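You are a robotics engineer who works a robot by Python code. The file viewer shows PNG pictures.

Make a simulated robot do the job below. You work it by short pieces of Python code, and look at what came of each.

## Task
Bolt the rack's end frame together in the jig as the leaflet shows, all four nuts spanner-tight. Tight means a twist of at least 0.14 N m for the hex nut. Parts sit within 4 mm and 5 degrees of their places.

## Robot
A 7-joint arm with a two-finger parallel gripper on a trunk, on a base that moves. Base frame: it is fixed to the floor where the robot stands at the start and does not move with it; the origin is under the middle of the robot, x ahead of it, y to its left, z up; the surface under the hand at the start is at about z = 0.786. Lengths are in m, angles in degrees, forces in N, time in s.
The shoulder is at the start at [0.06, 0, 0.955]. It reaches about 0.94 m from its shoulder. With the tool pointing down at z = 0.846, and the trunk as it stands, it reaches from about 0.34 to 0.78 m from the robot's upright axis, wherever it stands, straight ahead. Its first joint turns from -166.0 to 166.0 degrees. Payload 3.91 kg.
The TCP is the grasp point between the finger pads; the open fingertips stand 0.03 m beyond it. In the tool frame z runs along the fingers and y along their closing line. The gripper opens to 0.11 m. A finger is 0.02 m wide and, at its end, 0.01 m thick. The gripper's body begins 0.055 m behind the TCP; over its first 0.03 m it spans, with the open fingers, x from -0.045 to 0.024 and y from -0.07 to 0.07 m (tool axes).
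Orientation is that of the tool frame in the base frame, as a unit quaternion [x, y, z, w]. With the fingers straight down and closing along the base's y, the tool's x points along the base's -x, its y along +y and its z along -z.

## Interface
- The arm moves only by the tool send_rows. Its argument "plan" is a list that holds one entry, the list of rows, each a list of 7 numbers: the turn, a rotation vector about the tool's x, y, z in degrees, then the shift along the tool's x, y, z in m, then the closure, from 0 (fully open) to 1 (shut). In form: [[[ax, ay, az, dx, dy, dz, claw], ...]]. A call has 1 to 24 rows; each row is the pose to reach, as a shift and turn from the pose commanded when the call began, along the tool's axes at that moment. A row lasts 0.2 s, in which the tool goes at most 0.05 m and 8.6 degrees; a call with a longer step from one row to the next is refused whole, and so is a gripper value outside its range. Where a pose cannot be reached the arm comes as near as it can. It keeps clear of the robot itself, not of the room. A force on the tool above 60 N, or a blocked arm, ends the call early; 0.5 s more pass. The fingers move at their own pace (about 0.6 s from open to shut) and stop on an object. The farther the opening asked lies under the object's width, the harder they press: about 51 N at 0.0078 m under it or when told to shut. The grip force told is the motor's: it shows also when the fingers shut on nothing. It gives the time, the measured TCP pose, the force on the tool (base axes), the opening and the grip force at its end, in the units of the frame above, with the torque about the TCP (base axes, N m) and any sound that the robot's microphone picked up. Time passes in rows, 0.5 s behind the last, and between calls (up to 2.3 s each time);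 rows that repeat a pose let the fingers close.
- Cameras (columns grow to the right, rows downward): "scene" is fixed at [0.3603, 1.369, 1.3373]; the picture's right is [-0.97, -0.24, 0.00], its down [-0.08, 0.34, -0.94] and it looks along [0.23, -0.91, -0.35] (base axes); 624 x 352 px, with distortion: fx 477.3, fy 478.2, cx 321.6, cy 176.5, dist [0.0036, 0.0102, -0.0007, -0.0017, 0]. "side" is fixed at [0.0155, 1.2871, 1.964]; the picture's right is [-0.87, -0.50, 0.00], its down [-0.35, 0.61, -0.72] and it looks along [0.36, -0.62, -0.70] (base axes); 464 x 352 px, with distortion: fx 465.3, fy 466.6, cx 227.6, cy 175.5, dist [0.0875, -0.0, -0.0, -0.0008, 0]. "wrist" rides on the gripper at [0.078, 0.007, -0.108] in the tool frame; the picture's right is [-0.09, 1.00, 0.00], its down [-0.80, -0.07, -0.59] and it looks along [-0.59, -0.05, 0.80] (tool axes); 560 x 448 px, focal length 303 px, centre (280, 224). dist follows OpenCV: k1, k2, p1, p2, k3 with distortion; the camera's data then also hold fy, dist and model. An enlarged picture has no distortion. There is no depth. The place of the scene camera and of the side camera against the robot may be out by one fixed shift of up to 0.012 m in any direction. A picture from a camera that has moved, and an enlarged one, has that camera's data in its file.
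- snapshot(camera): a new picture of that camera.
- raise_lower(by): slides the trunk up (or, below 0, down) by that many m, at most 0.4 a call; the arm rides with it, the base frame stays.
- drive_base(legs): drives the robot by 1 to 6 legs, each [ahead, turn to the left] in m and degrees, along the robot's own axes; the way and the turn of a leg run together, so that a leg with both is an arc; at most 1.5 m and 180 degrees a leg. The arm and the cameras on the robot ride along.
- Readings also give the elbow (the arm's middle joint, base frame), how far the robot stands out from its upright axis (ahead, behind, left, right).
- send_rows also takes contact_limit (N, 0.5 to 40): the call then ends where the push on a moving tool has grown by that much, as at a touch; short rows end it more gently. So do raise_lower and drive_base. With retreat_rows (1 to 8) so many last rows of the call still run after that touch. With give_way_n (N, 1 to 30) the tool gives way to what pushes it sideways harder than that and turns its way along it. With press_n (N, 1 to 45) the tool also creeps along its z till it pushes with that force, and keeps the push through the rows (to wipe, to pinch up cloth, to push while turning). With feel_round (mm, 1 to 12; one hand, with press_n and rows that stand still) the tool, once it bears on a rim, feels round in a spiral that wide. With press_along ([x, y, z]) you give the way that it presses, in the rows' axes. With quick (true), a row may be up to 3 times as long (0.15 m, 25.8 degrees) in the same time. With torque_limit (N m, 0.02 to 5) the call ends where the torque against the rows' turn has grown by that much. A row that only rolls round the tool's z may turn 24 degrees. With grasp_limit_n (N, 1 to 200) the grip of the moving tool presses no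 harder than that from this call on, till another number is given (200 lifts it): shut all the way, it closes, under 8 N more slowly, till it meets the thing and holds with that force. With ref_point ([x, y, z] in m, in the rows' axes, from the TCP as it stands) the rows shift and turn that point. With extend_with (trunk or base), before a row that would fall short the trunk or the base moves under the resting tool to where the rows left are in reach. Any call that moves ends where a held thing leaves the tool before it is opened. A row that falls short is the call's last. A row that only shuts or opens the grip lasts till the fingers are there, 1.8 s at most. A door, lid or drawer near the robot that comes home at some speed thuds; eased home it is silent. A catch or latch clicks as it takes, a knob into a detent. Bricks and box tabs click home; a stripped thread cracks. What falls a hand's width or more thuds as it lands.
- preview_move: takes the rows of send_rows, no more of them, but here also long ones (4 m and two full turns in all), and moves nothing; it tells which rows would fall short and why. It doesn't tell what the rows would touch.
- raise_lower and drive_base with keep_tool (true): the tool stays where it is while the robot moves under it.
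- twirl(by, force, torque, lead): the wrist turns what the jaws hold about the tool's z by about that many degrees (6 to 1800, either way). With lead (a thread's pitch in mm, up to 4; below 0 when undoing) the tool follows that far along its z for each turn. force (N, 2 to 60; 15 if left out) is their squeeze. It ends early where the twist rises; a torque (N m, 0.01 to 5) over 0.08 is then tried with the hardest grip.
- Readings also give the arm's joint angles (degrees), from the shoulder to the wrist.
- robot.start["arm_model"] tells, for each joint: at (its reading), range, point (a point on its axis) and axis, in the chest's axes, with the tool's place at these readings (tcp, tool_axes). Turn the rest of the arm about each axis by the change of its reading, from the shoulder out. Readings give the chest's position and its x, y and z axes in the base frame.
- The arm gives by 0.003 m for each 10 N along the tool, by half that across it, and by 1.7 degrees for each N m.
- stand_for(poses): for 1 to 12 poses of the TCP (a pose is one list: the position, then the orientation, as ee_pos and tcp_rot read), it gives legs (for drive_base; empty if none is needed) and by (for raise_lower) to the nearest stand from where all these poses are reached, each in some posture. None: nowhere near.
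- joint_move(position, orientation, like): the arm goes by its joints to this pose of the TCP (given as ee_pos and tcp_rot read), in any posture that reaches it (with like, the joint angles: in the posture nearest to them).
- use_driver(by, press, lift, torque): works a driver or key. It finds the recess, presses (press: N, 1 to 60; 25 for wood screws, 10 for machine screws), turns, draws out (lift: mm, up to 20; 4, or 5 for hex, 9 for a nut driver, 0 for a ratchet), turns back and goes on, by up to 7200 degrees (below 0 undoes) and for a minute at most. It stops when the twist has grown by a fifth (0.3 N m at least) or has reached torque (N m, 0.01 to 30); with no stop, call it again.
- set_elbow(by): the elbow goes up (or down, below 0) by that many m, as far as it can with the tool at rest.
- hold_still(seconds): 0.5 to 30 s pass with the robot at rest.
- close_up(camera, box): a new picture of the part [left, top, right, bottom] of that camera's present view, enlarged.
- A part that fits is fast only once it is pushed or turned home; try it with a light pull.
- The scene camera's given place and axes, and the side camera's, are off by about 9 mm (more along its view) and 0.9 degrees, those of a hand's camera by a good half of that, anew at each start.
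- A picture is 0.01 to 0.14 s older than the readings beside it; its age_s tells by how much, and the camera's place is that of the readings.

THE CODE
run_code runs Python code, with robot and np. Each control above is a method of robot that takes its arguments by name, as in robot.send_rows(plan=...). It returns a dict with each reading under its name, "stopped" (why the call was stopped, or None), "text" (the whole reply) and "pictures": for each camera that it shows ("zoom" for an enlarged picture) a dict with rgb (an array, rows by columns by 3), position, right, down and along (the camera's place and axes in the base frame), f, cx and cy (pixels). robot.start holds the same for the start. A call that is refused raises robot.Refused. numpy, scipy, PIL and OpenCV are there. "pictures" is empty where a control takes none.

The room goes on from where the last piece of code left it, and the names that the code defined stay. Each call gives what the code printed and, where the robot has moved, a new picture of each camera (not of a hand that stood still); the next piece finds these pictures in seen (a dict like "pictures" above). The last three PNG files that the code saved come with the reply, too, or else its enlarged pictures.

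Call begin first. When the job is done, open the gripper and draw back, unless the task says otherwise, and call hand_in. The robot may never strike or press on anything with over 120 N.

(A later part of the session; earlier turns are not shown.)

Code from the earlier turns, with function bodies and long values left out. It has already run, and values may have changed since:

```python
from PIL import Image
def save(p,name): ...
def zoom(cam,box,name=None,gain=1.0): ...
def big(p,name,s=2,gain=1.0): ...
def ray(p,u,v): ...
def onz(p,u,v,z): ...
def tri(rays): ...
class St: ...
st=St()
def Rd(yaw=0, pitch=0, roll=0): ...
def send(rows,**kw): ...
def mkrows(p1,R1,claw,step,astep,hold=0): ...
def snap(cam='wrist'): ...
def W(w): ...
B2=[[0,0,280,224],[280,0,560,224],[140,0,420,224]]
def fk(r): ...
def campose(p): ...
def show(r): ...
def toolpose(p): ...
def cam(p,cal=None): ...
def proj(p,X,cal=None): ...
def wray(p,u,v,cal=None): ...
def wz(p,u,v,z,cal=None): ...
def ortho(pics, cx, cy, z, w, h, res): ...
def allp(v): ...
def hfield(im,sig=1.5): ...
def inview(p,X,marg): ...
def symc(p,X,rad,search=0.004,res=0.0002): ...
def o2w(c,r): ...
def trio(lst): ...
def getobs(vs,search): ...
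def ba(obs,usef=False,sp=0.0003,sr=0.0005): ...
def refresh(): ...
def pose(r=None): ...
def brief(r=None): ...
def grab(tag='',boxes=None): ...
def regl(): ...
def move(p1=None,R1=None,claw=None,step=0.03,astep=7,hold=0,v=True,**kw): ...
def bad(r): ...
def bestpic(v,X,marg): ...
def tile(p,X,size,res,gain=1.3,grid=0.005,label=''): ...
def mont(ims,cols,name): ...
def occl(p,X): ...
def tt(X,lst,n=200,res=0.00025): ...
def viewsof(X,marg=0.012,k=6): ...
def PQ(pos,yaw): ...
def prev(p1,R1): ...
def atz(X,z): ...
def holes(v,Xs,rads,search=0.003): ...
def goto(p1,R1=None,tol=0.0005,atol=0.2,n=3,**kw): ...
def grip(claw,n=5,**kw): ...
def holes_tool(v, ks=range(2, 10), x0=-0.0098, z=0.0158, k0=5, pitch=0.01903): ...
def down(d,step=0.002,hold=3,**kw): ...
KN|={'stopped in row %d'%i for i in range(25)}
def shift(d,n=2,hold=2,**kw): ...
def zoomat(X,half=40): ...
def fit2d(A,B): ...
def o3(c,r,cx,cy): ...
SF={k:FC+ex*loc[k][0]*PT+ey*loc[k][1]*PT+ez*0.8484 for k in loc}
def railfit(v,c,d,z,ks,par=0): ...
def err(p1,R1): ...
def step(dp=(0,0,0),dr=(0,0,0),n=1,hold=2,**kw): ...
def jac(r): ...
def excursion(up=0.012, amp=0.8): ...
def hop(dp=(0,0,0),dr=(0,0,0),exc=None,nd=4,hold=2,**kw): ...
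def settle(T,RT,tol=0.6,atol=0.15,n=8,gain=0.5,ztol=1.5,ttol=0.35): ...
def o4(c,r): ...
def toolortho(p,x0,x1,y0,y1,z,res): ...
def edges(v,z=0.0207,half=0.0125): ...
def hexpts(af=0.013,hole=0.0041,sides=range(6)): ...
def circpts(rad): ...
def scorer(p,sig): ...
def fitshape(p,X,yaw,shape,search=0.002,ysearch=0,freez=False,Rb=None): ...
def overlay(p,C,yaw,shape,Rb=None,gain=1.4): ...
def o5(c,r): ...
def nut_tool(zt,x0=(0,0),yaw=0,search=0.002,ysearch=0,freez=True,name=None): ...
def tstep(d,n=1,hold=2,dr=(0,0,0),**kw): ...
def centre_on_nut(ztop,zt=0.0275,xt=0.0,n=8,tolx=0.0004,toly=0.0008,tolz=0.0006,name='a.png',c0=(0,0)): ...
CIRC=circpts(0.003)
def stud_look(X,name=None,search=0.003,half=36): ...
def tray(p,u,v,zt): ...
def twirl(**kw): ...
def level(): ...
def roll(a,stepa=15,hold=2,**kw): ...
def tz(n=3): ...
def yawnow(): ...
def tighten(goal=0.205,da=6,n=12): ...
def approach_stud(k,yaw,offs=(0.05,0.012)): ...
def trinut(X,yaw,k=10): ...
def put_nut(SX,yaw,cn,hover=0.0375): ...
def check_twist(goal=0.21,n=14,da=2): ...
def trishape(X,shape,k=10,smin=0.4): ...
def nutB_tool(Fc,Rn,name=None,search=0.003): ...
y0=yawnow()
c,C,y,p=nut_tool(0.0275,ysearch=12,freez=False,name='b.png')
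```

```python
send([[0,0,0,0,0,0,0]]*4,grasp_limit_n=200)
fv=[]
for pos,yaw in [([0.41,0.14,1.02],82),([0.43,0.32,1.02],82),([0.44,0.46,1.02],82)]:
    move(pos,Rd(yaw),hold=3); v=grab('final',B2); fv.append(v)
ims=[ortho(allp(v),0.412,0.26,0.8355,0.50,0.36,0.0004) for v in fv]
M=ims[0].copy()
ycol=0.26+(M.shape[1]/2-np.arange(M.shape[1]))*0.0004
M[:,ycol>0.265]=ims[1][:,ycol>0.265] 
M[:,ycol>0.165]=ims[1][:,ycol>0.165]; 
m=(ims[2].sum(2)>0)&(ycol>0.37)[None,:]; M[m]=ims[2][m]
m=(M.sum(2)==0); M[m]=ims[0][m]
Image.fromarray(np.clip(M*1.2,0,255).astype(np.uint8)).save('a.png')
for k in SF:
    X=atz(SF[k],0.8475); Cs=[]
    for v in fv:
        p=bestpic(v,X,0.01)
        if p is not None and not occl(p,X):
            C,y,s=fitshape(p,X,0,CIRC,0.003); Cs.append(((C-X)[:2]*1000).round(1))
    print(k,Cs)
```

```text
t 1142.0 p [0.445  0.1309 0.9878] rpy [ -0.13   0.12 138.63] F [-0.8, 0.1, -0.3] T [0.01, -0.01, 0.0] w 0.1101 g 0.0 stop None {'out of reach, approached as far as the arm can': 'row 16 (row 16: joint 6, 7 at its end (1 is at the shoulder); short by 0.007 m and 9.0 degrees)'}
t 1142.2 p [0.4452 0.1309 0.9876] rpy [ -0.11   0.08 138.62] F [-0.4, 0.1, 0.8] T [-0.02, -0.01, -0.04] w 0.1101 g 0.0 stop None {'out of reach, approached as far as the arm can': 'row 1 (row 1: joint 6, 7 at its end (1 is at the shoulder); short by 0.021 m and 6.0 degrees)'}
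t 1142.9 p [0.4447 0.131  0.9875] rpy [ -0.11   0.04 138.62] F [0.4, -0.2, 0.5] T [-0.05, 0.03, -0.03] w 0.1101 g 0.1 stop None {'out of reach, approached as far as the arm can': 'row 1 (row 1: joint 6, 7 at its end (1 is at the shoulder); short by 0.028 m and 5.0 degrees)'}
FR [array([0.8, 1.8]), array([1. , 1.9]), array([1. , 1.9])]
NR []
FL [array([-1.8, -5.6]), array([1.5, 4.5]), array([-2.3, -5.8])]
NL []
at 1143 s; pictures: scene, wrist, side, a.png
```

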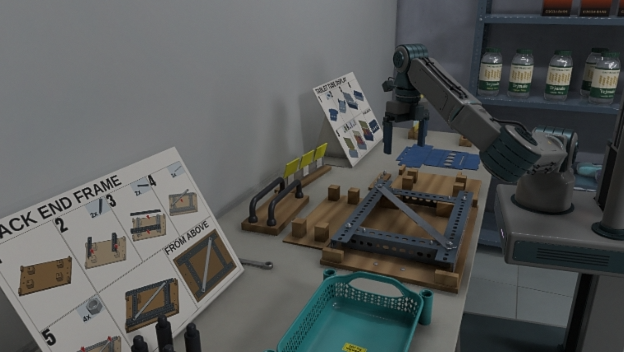

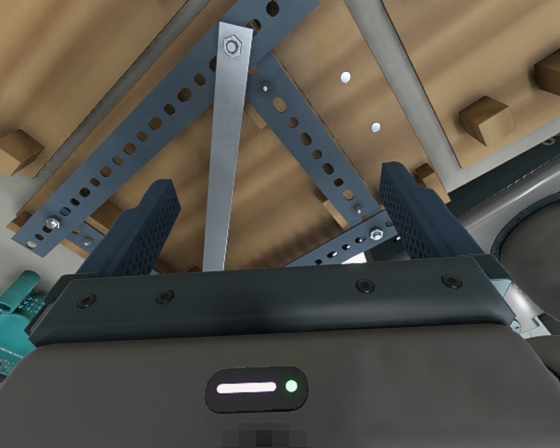

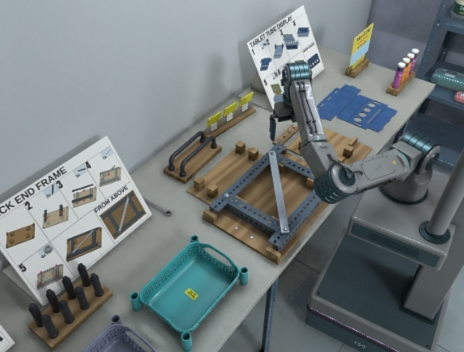

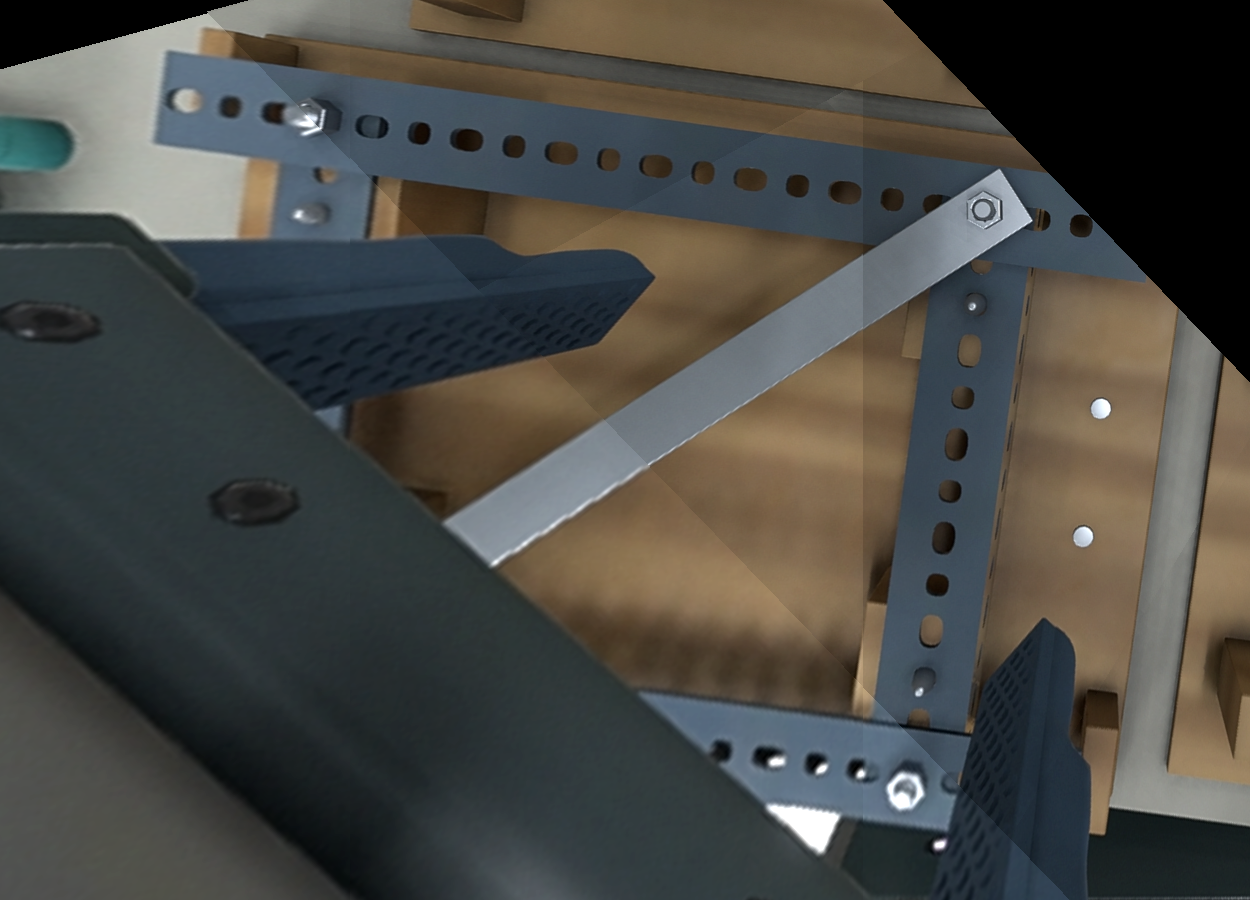

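```python
print(st.r['text'])
big(zoom('scene',[400,100,600,260]),'a.png',2,1.6)
print(prev(pose()[0]+[0,0,0.03],Rd(-160)))
```

```text
time_s: 1142.9
ee_pos: [0.4439, 0.1308, 0.9892]
tcp_rot: [0.936, -0.353, 0.0, -0.001]
ft_force: [0.4, -0.2, 0.5]
ft_torque: [-0.05, 0.03, -0.03]
gripper_width: 0.1101
grip_force: 0.1
joint angles: [-70.7, 81.1, -121.9, 112.1, 68.0, 115.2, 172.5]
elbow: [0.2134, 0.3391, 1.0318]
out of reach, approached as far as the arm can: row 1 (row 1: joint 6, 7 at its end (1 is at the shoulder); short by 0.028 m and 5.0 degrees)
joints allow a turn about the tool's z of: [0.0, -360.0]
trunk travel left (down, up): [-0.4, 0.21]
robot x, y, heading: [-0.0038, -0.0009, 0.3]
stands out: [0.523, 0.25, 0.414, 0.258]
chest position: [0.0011, 0.0005, 0.9519]
chest axes: [[1.0, 0.0, -0.0001], [0.0, 1.0, -0.0002], [0.0001, 0.0002, 1.0]]
every row is in reach
at 1143 s; pictures: scene, wrist, side, a.png
```

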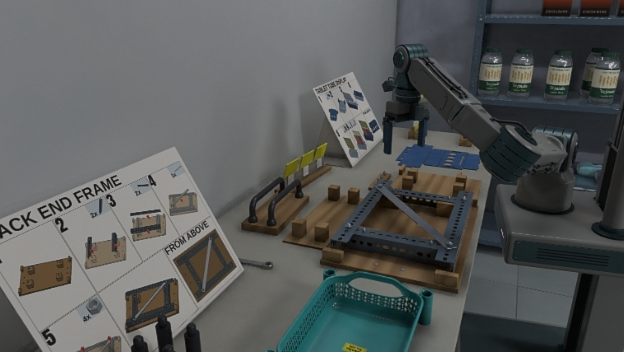

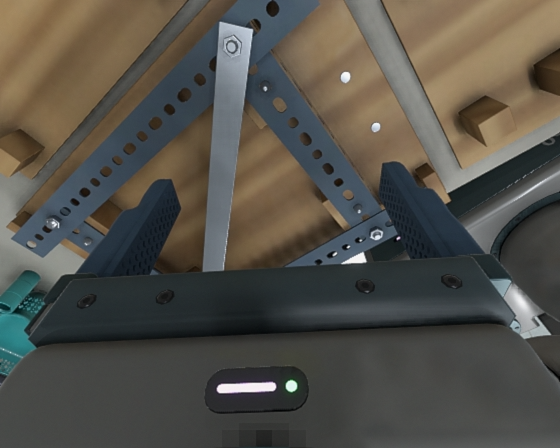

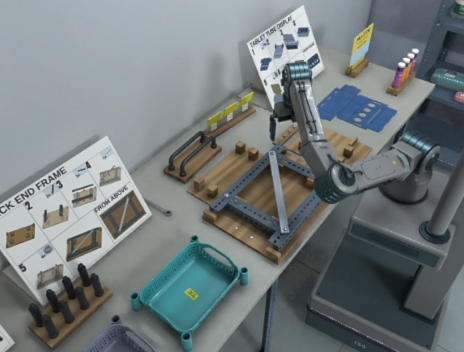

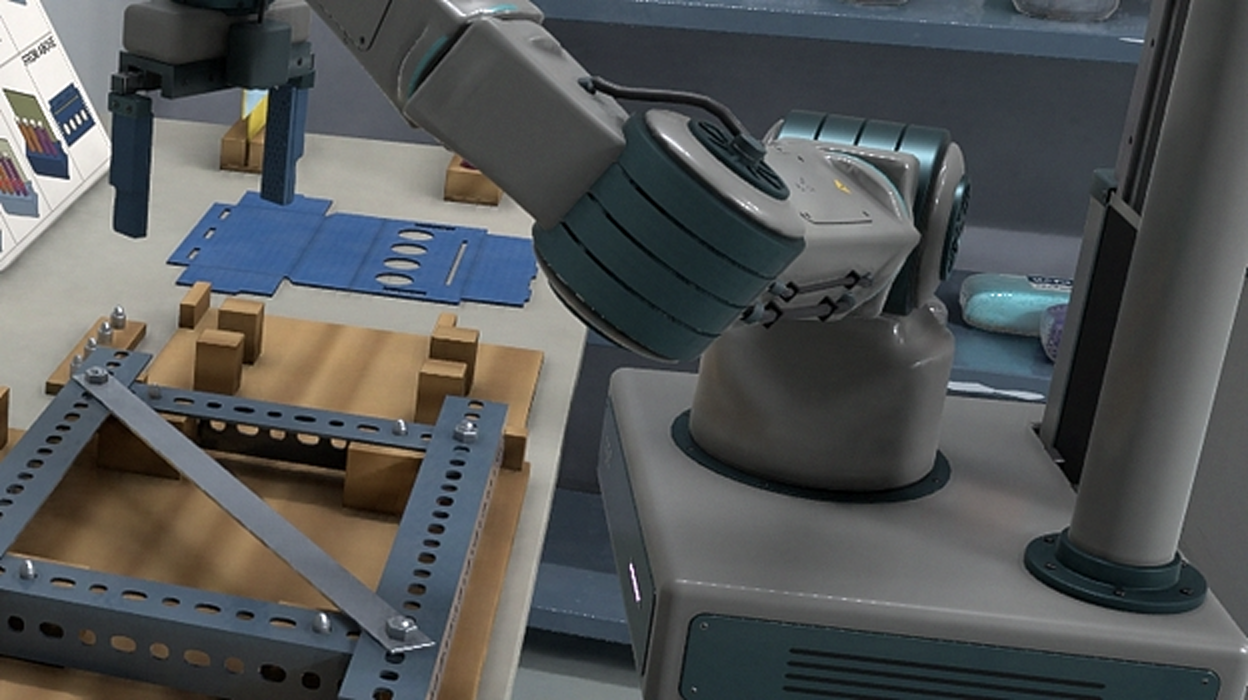

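```python
p0=pose()[0]+[0,0,0.02]
for yaw in (-170,-110,-50):
    r=move(p0,Rd(yaw),astep=5,hold=1); print(r['joint angles'],r['elbow'])
    if bad(r): break
if not bad(r) and r['elbow'][2]<1.25:
    r=robot.set_elbow(by=0.3); st.r=r; brief(); print(r['joint angles'],r['elbow'])
```

```text
t 1145.4 p [0.4434 0.1294 1.0097] rpy [  -0.09    0.1  -169.78] F [-0.4, -0.2, 0.3] T [0.02, -0.04, -0.03] w 0.1101 g 0.1 stop None 
[-79.7, 61.8, -111.0, 110.1, 56.3, 97.7, 131.8] [0.1527, 0.3159, 1.1488]
t 1148.5 p [0.4459 0.1313 1.0062] rpy [   0.1    -0.03 -110.27] F [-0.3, -1.0, 0.0] T [0.0, 0.03, 0.0] w 0.1101 g 0.0 stop None 
[-83.9, 49.7, -103.0, 109.6, 48.0, 86.8, 81.1] [0.1285, 0.2801, 1.2077]
t 1151.3 p [0.4447 0.1306 1.0083] rpy [  0.04  -0.16 -50.03] F [0.4, 0.8, 0.5] T [0.04, 0.02, -0.04] w 0.1101 g 0.1 stop None 
[-87.7, 34.4, -93.8, 109.9, 35.5, 75.7, 33.2] [0.1059, 0.2125, 1.2689]
at 1151 s; pictures: scene, wrist, side
```

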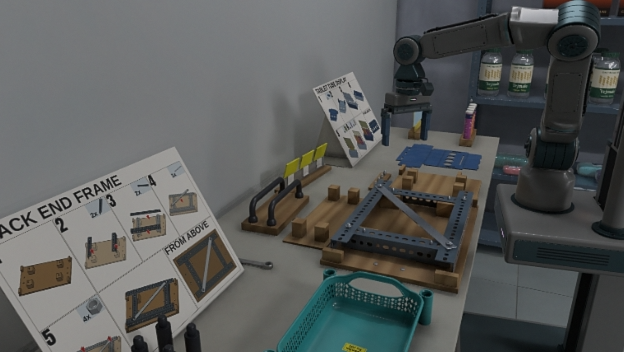

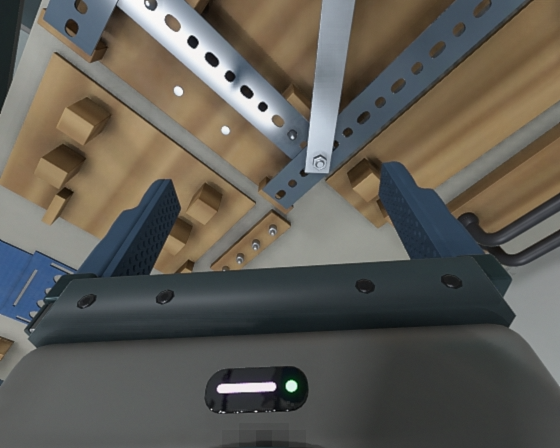

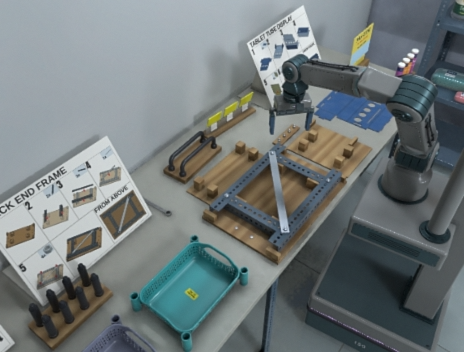

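```python
fv=[]
r=move([0.42,0.20,1.10],Rd(-8),hold=1)
for pos in [[0.34,0.265,1.14],[0.46,0.25,1.14]]:
    r=move(pos,Rd(-8),hold=3); print(r['elbow'])
    if bad(r): break
    v=grab('final',B2); fv.append(v)
ims=[ortho(allp(v),0.412,0.26,0.8355,0.50,0.36,0.0004) for v in fv]
M=ims[0].copy(); xrow=0.412+(M.shape[0]/2-np.arange(M.shape[0]))*0.0004
m=(ims[1].sum(2)>0)&(xrow>0.42)[:,None]; M[m]=ims[1][m]
Image.fromarray(np.clip(M*1.2,0,255).astype(np.uint8)).save('a.png')
r=move([0.38,0.05,1.12],Rd(0),hold=2)
big(zoom('scene',[315,170,485,295]),'b.png',2,1.7)
big(zoom('side',[195,125,350,265]),'c.png',2,1.2)
```

```text
t 1153.1 p [0.4206 0.2001 1.1005] rpy [-0.03 -0.09 -8.03] F [0.4, 0.2, -0.7] T [-0.01, 0.0, 0.03] w 0.1101 g 0.0 stop None 
t 1154.6 p [0.341 0.265 1.14 ] rpy [ 0.06  0.29 -8.14] F [0.2, -0.7, 0.3] T [-0.02, -0.01, 0.0] w 0.1101 g 0.1 stop None {'mean force': [-0.3, 0.14, 0.39]}
[0.0055, 0.1611, 1.2965]
t 1156.1 p [0.4618 0.2485 1.1389] rpy [ 0.06  0.16 -7.63] F [0.4, 0.3, -0.3] T [-0.01, -0.02, -0.02] w 0.1101 g 0.0 stop None {'mean force': [0.33, 0.21, 0.35]}
[0.1182, 0.1906, 1.2823]
t 1158.2 p [0.3769 0.0523 1.1212] rpy [ 0.25 -0.32 -0.38] F [0.1, -0.1, 0.5] T [-0.01, 0.05, -0.02] w 0.1101 g 0.1 stop None {'mean force': [-0.08, -0.11, 0.0]}
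at 1158 s; pictures: scene, wrist, side, a.png, b.png, c.png
```

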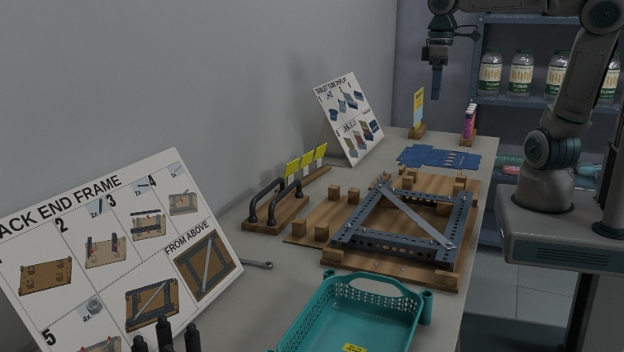

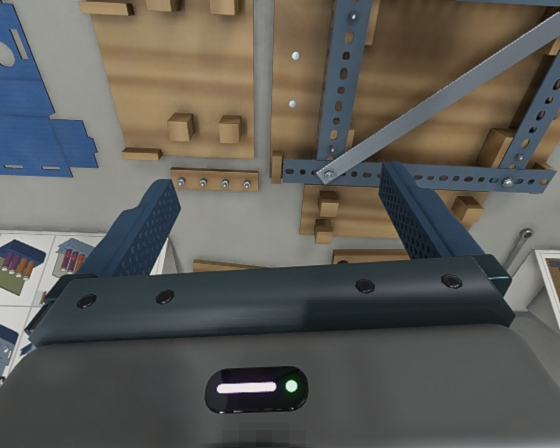

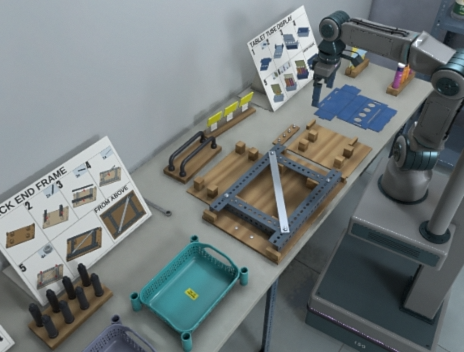

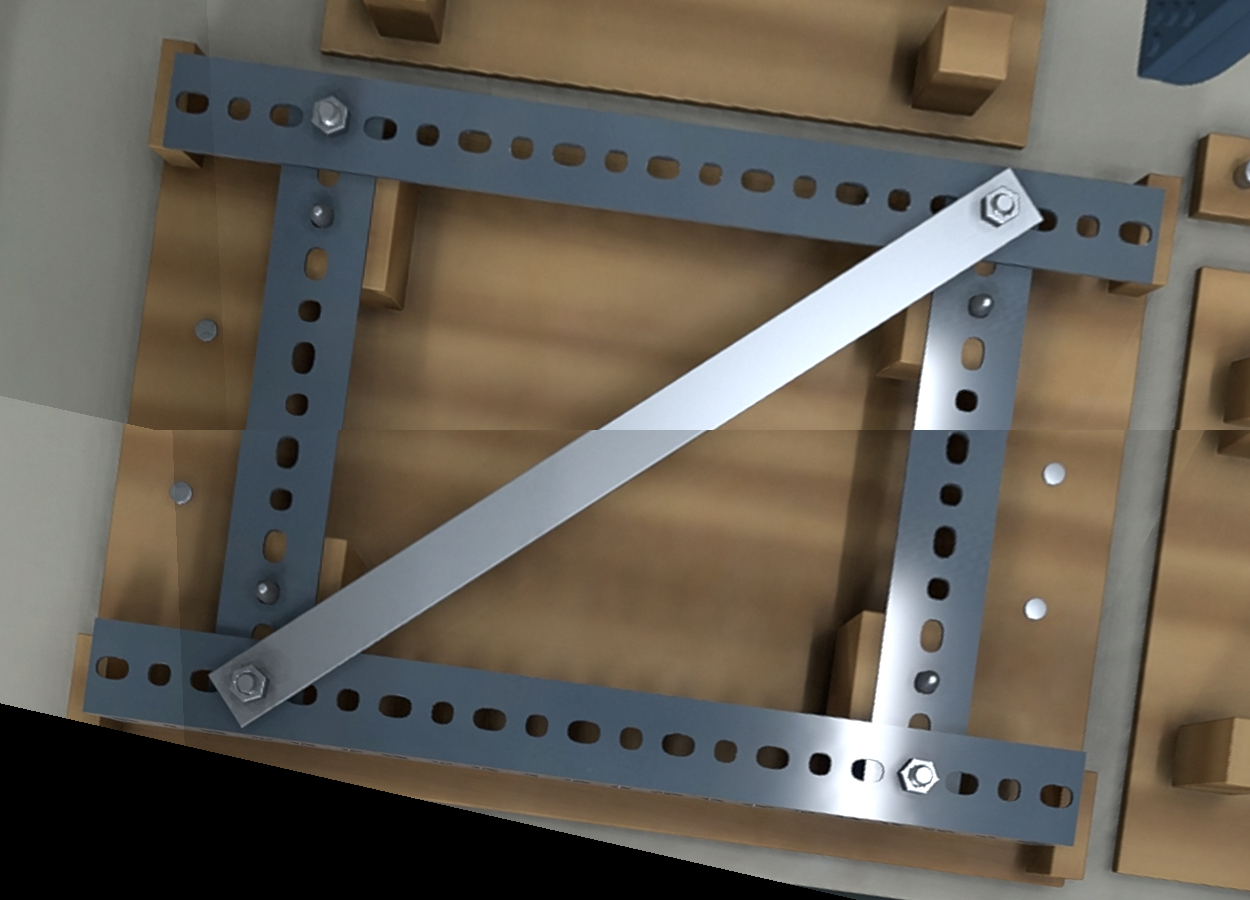

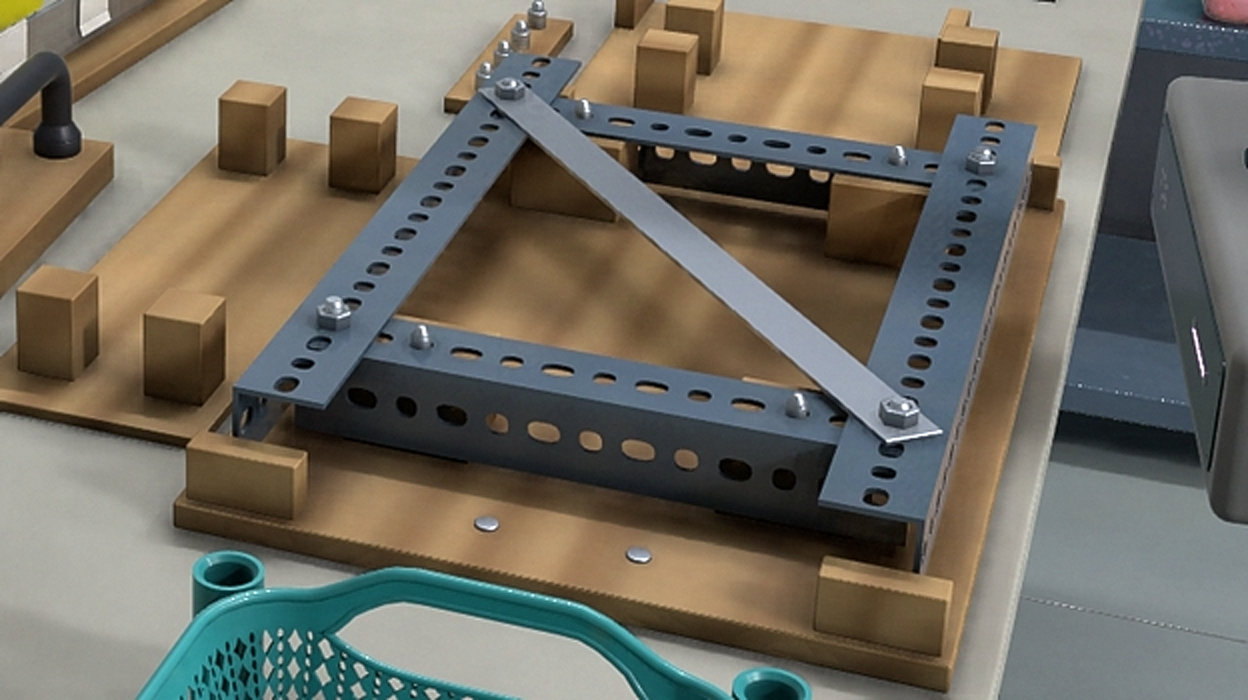

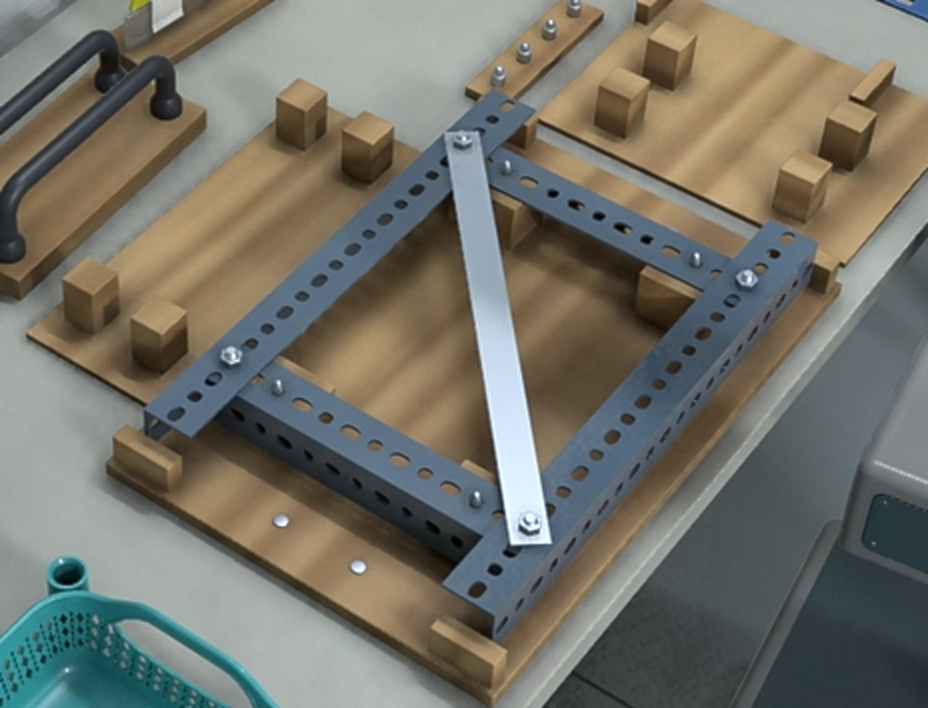

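Request:
hand_in()

```text
Handed in.
```

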